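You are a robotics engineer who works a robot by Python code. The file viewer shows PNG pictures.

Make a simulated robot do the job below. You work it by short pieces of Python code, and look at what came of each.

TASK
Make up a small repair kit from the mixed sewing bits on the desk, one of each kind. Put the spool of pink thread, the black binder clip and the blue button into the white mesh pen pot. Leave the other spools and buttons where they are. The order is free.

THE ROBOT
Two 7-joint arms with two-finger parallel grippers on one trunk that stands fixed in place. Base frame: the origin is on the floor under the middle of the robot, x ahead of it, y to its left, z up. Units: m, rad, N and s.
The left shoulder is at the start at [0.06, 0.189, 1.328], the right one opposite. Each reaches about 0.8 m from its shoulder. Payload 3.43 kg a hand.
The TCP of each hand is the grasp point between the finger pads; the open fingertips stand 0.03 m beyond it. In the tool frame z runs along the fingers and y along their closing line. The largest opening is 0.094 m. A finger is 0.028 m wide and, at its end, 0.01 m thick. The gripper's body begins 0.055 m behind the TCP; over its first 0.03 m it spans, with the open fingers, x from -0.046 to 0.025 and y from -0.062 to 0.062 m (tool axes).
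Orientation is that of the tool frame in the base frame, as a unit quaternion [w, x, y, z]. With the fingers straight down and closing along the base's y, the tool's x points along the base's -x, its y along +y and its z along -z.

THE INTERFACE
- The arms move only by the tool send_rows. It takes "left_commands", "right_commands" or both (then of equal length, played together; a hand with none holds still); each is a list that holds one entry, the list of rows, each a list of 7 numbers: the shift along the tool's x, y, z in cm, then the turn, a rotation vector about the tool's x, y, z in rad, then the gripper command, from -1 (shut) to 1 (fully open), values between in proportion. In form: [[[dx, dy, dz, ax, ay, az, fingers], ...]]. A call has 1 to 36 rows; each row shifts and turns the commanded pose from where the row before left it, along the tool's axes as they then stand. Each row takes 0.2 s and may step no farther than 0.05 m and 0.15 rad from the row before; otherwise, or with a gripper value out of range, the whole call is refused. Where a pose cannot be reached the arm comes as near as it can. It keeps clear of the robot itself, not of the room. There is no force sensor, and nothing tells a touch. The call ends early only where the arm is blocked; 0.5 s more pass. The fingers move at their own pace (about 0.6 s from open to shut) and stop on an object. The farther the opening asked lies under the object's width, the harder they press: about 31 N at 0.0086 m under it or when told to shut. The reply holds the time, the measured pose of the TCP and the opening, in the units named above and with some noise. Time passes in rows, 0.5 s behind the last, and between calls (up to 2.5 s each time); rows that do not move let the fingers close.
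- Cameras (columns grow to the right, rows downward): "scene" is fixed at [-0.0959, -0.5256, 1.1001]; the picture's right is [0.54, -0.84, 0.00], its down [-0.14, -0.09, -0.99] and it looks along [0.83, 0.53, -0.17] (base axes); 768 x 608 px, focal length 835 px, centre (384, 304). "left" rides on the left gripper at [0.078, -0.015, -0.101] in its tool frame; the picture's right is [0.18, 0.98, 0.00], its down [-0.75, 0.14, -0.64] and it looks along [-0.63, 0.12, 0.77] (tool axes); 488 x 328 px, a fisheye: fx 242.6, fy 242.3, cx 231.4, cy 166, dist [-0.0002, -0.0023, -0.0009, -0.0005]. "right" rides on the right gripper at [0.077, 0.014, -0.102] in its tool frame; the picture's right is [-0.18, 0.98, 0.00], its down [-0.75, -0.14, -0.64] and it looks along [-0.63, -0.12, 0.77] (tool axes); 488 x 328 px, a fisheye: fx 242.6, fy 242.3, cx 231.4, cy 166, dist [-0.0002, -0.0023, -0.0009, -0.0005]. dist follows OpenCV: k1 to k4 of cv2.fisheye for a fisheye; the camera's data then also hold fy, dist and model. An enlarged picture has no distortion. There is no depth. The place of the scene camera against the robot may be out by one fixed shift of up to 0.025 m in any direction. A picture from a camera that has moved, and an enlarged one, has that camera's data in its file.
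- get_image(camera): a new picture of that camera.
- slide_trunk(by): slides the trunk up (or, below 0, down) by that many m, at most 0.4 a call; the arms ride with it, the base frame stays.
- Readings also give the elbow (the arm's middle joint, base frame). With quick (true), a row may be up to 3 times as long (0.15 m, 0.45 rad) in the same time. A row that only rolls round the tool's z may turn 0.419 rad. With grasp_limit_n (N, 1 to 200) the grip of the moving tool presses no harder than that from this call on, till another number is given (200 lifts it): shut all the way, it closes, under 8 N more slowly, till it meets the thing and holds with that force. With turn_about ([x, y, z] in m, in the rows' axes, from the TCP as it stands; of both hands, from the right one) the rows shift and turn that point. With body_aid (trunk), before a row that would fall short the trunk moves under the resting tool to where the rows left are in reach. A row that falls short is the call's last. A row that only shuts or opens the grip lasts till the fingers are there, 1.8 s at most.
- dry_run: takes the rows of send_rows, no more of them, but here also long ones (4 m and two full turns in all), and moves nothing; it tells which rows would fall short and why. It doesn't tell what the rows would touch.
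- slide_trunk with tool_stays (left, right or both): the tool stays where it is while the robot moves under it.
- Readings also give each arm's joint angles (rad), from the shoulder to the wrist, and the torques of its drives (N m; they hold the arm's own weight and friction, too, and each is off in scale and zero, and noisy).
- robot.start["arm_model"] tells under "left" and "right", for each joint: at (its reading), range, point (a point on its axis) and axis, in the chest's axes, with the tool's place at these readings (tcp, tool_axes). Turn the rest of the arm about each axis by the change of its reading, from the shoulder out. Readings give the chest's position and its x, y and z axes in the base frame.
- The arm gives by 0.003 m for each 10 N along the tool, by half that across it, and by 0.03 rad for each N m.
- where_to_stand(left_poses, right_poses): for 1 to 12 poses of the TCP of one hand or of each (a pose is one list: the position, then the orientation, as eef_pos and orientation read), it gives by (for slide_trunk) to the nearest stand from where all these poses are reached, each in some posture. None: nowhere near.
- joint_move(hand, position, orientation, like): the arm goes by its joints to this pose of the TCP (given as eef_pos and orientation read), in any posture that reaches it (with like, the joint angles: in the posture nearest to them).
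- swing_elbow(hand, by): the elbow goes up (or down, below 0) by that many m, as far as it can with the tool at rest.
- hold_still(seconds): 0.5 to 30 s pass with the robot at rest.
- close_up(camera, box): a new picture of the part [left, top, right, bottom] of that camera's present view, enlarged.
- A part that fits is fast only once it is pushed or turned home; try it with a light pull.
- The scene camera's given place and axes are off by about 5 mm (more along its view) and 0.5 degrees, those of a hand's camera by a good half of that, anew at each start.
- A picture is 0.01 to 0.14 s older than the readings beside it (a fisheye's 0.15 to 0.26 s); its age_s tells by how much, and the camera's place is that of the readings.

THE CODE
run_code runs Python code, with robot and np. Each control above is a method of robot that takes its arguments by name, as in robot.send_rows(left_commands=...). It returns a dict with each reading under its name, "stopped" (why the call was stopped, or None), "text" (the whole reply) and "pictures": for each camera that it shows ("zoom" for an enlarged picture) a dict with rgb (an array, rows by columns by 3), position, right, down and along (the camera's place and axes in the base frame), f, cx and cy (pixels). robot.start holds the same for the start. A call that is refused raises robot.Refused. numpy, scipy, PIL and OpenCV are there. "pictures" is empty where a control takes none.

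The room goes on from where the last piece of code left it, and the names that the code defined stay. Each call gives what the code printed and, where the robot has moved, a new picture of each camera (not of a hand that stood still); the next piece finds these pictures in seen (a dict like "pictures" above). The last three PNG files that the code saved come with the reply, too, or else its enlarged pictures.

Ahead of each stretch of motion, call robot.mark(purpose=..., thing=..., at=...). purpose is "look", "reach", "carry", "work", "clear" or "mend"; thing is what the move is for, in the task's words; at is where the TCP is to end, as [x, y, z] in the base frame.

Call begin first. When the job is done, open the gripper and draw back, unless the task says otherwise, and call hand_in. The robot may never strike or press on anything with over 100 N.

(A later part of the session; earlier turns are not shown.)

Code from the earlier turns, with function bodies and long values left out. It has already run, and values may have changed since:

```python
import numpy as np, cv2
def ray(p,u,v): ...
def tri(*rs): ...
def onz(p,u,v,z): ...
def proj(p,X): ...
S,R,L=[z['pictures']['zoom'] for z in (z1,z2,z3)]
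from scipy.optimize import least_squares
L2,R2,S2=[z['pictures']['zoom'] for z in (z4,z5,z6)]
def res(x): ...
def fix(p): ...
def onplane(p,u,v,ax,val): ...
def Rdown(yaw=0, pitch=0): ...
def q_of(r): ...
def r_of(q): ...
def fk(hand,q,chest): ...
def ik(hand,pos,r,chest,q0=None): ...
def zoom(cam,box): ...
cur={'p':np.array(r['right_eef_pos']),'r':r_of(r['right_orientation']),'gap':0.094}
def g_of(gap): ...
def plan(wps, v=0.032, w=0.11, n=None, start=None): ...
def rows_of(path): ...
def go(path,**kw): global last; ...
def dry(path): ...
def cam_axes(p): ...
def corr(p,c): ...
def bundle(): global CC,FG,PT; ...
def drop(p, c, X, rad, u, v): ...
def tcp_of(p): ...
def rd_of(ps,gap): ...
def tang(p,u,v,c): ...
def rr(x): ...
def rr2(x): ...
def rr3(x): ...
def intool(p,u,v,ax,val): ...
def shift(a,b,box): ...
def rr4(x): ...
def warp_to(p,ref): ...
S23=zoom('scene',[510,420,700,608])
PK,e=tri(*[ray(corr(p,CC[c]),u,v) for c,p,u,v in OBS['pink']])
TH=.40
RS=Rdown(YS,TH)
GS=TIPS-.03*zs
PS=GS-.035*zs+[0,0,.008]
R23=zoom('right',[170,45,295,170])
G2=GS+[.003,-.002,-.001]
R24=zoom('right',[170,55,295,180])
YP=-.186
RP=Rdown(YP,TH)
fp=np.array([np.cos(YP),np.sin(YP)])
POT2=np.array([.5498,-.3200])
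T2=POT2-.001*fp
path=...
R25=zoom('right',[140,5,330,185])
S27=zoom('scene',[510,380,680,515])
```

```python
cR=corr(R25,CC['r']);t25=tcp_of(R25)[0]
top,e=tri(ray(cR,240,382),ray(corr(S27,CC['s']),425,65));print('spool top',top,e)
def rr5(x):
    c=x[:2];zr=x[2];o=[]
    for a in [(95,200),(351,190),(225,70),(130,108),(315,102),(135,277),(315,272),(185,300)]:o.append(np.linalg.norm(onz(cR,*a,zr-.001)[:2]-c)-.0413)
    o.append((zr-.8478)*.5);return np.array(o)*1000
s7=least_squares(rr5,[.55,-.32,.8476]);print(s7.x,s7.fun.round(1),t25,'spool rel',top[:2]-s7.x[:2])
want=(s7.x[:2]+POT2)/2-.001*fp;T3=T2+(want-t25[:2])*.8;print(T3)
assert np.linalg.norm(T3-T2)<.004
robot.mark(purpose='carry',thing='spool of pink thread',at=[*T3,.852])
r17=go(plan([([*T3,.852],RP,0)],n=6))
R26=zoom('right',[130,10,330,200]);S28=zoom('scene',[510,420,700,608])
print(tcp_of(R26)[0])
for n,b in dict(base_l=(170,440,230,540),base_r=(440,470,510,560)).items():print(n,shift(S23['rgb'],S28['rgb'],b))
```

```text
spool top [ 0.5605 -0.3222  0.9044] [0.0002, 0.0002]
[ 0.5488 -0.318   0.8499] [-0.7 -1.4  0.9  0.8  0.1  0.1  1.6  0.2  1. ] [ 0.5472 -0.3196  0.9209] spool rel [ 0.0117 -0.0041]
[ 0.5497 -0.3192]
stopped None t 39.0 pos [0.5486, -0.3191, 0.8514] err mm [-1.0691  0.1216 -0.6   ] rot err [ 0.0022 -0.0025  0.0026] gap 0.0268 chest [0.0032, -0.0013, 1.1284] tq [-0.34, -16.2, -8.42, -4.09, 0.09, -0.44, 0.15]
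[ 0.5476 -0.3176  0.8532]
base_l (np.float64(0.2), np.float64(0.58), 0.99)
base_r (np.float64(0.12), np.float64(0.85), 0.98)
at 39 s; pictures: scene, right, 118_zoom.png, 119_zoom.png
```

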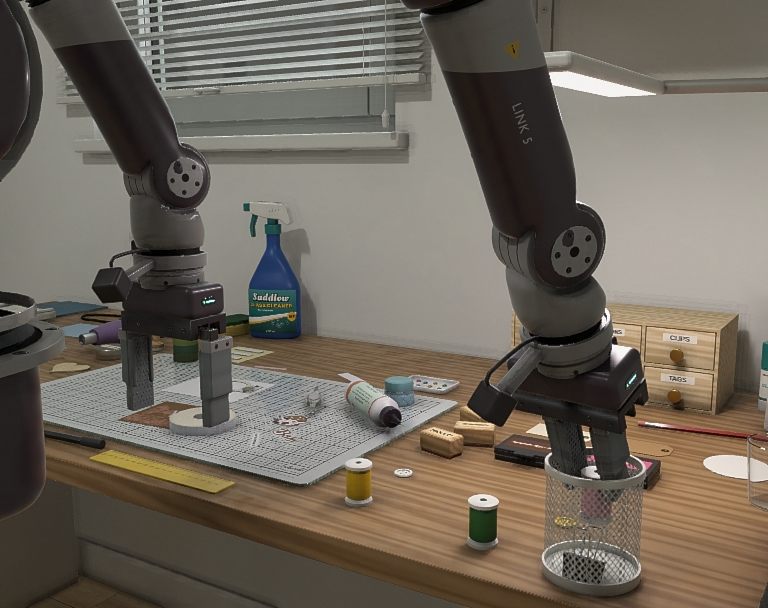

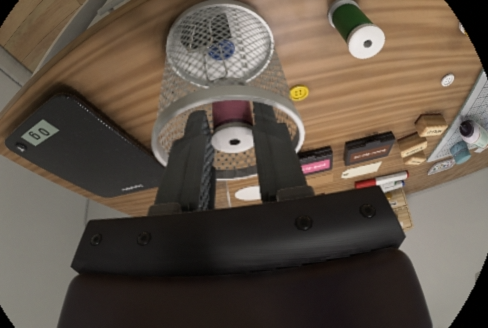

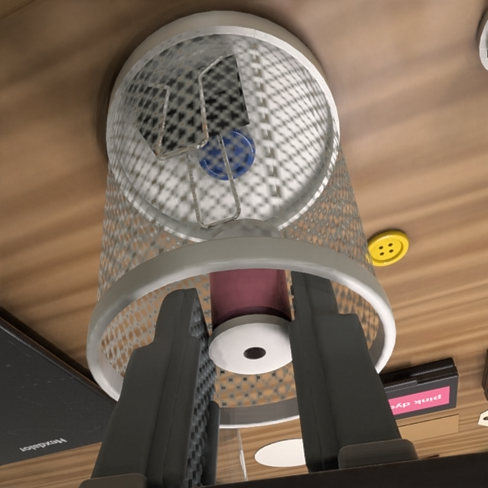

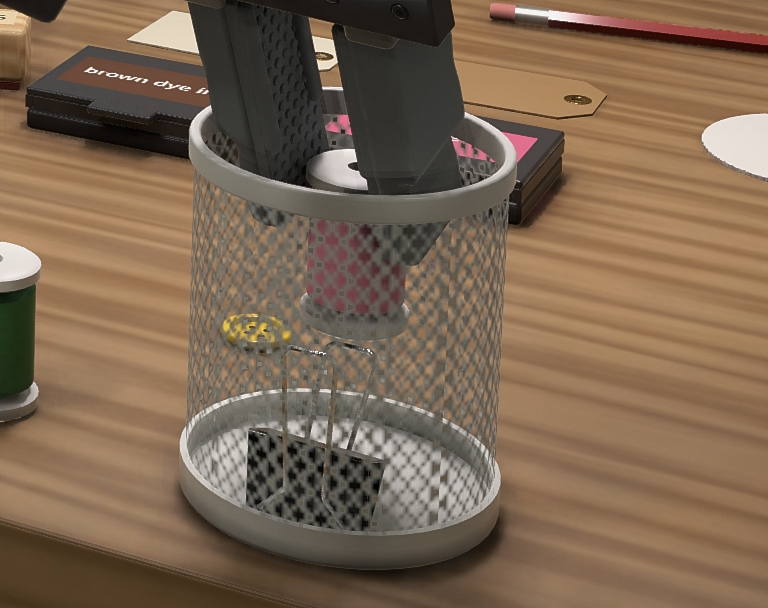

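```python
robot.mark(purpose='clear',thing='spool of pink thread',at=[*T3,.852])
r18=go([(cur['p'],cur['r'],.0315)])
R27=zoom('right',[130,10,330,200]);S29=zoom('scene',[510,420,700,608])
for n,b in dict(base_l=(170,440,230,540),base_r=(440,470,510,560)).items():print(n,shift(S28['rgb'],S29['rgb'],b))
```

```text
stopped None t 39.9 pos [0.5484, -0.3193, 0.8514] err mm [-1.2691 -0.0784 -0.6   ] rot err [0.0069 0.001  0.0014] gap 0.032 chest [0.0032, -0.0014, 1.1284] tq [-0.57, -16.41, -7.82, -4.18, 0.13, -0.47, 0.1]
base_l (np.float64(-2.92), np.float64(-0.2), 1.0)
base_r (np.float64(-2.98), np.float64(-0.69), 0.99)
at 40 s; pictures: scene, right, 122_zoom.png, 123_zoom.png
```

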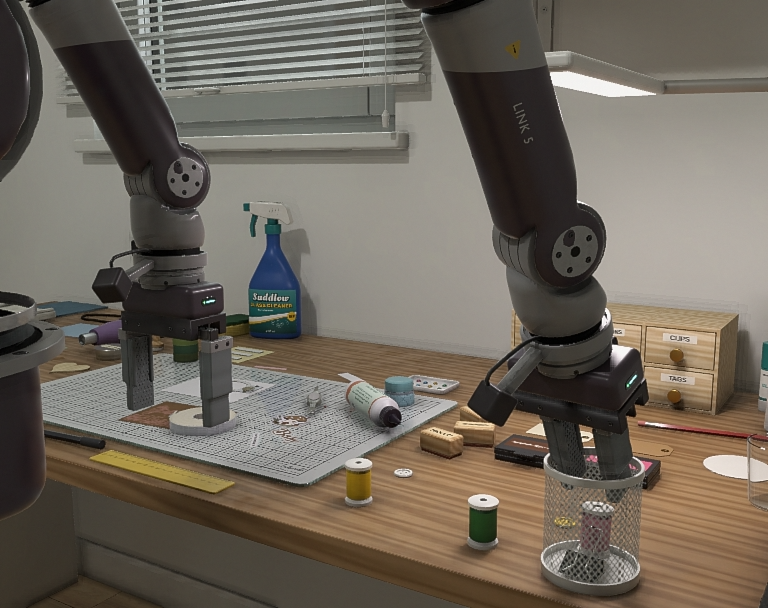

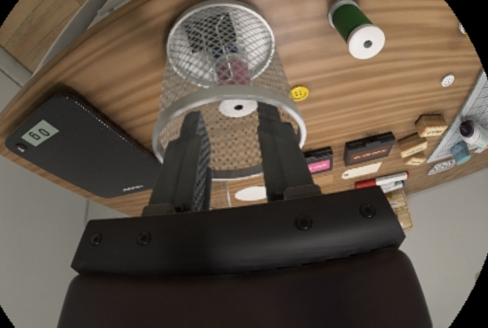

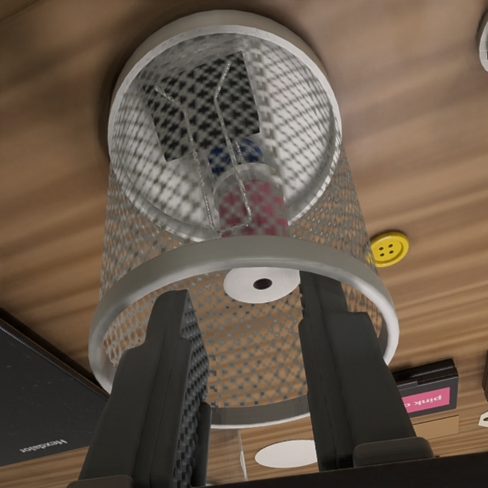

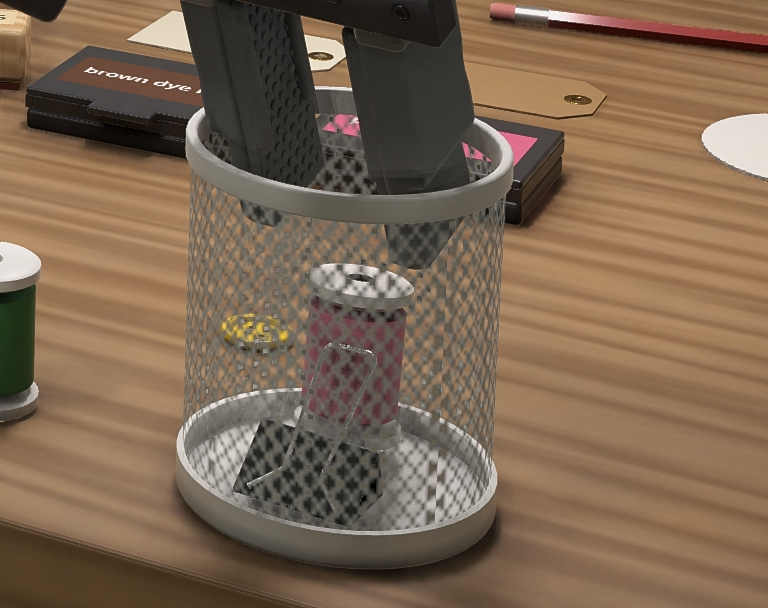

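```python
END=[.445,-.30,.95]
p_=cur['p'].copy()
path=[(p_+[0,0,.002],RP,.027)]+plan([([*T3,.897],RP,.027),([.515,-.314,.932],Rdown(-.12,.3),.055),(END,Rdown(0,.1),.094)],v=.028,start=dict(p=p_+[0,0,.002],r=RP,gap=.027))
print(np.array([list(p[0])+[p[2]] for p in path]));dry(path)
robot.mark(purpose='clear',thing='spool of pink thread',at=END)
r19=go(path)
R28=zoom('right',[150,60,300,210]);S30=zoom('scene',[510,420,700,608]);S31=zoom('scene',[320,400,520,560])
for n,b in dict(base_l=(170,440,230,540),base_r=(440,470,510,560)).items():print(n,shift(S2['rgb'],S30['rgb'],b))
for n,b in dict(yel=(95,215,210,400),green=(590,355,690,570),wbtn=(280,255,362,298),hello=(385,100,550,220)).items():print(n,shift(S['rgb'],S31['rgb'],b))
```

```text
[[ 0.5497 -0.3192  0.854   0.027 ]
 [ 0.5497 -0.3192  0.8682  0.027 ]
 [ 0.5497 -0.3192  0.8933  0.027 ]
 [ 0.54   -0.3178  0.9147  0.0391]
 [ 0.517  -0.3143  0.931   0.0537]
 [ 0.4952 -0.3104  0.9404  0.0674]
 [ 0.4707 -0.3055  0.9474  0.081 ]
 [ 0.4534 -0.3018  0.9497  0.0899]
 [ 0.445  -0.3     0.95    0.094 ]]
every row is in reach
stopped None t 42.1 pos [0.4422, -0.3, 0.9505] err mm [-2.8  0.   0.5] rot err [ 0.0041 -0.004  -0.0018] gap 0.0938 chest [0.0029, -0.0013, 1.1284] tq [-0.39, -12.84, -7.24, -4.83, 0.11, 0.0, 0.12]
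base_l (np.float64(-4.57), np.float64(1.64), 0.98)
base_r (np.float64(-4.16), np.float64(1.94), 0.99)
yel (np.float64(0.02), np.float64(-0.01), 0.99)
green (np.float64(-0.02), np.float64(-0.01), 1.0)
wbtn (np.float64(-0.04), np.float64(-0.02), 0.99)
hello (np.float64(-0.01), np.float64(0.0), 1.0)
at 42 s; pictures: scene, right, 127_zoom.png, 128_zoom.png, 129_zoom.png
```

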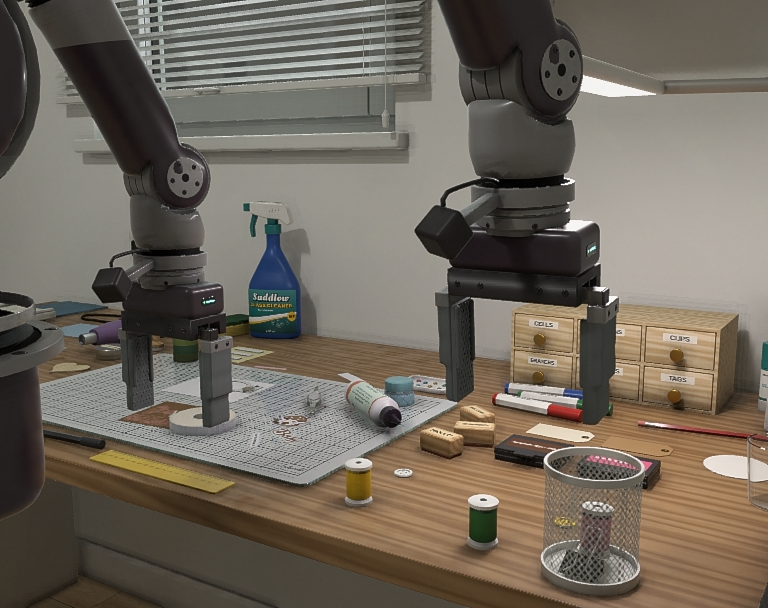

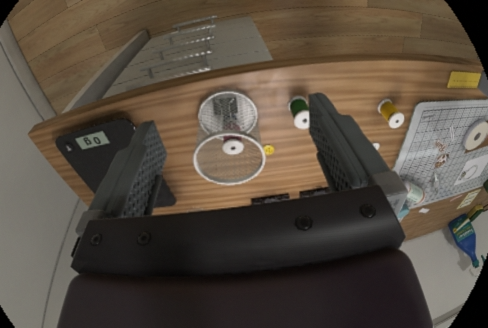

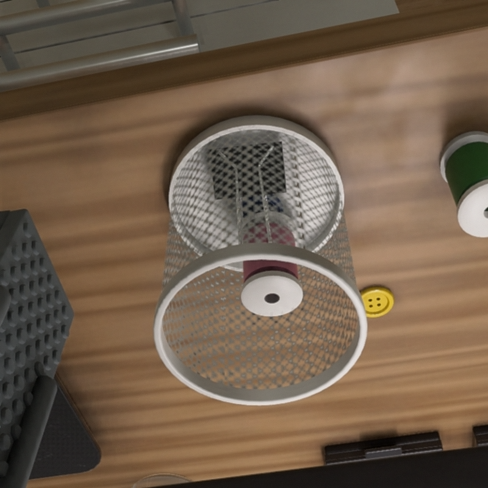

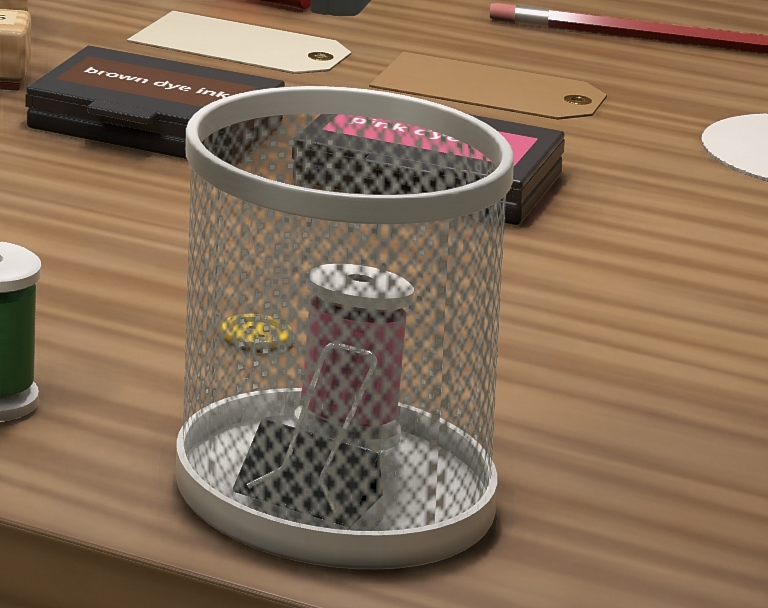

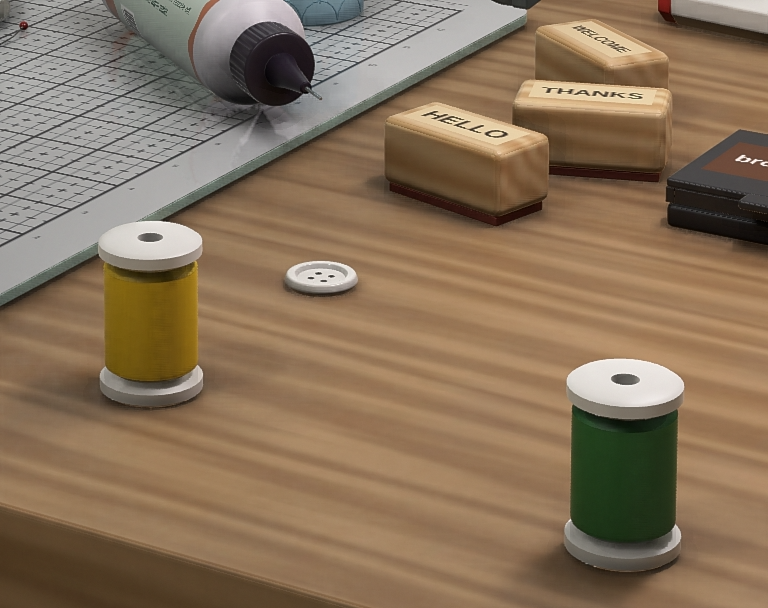

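Request:
hand_in()

```text
Handed in.
```

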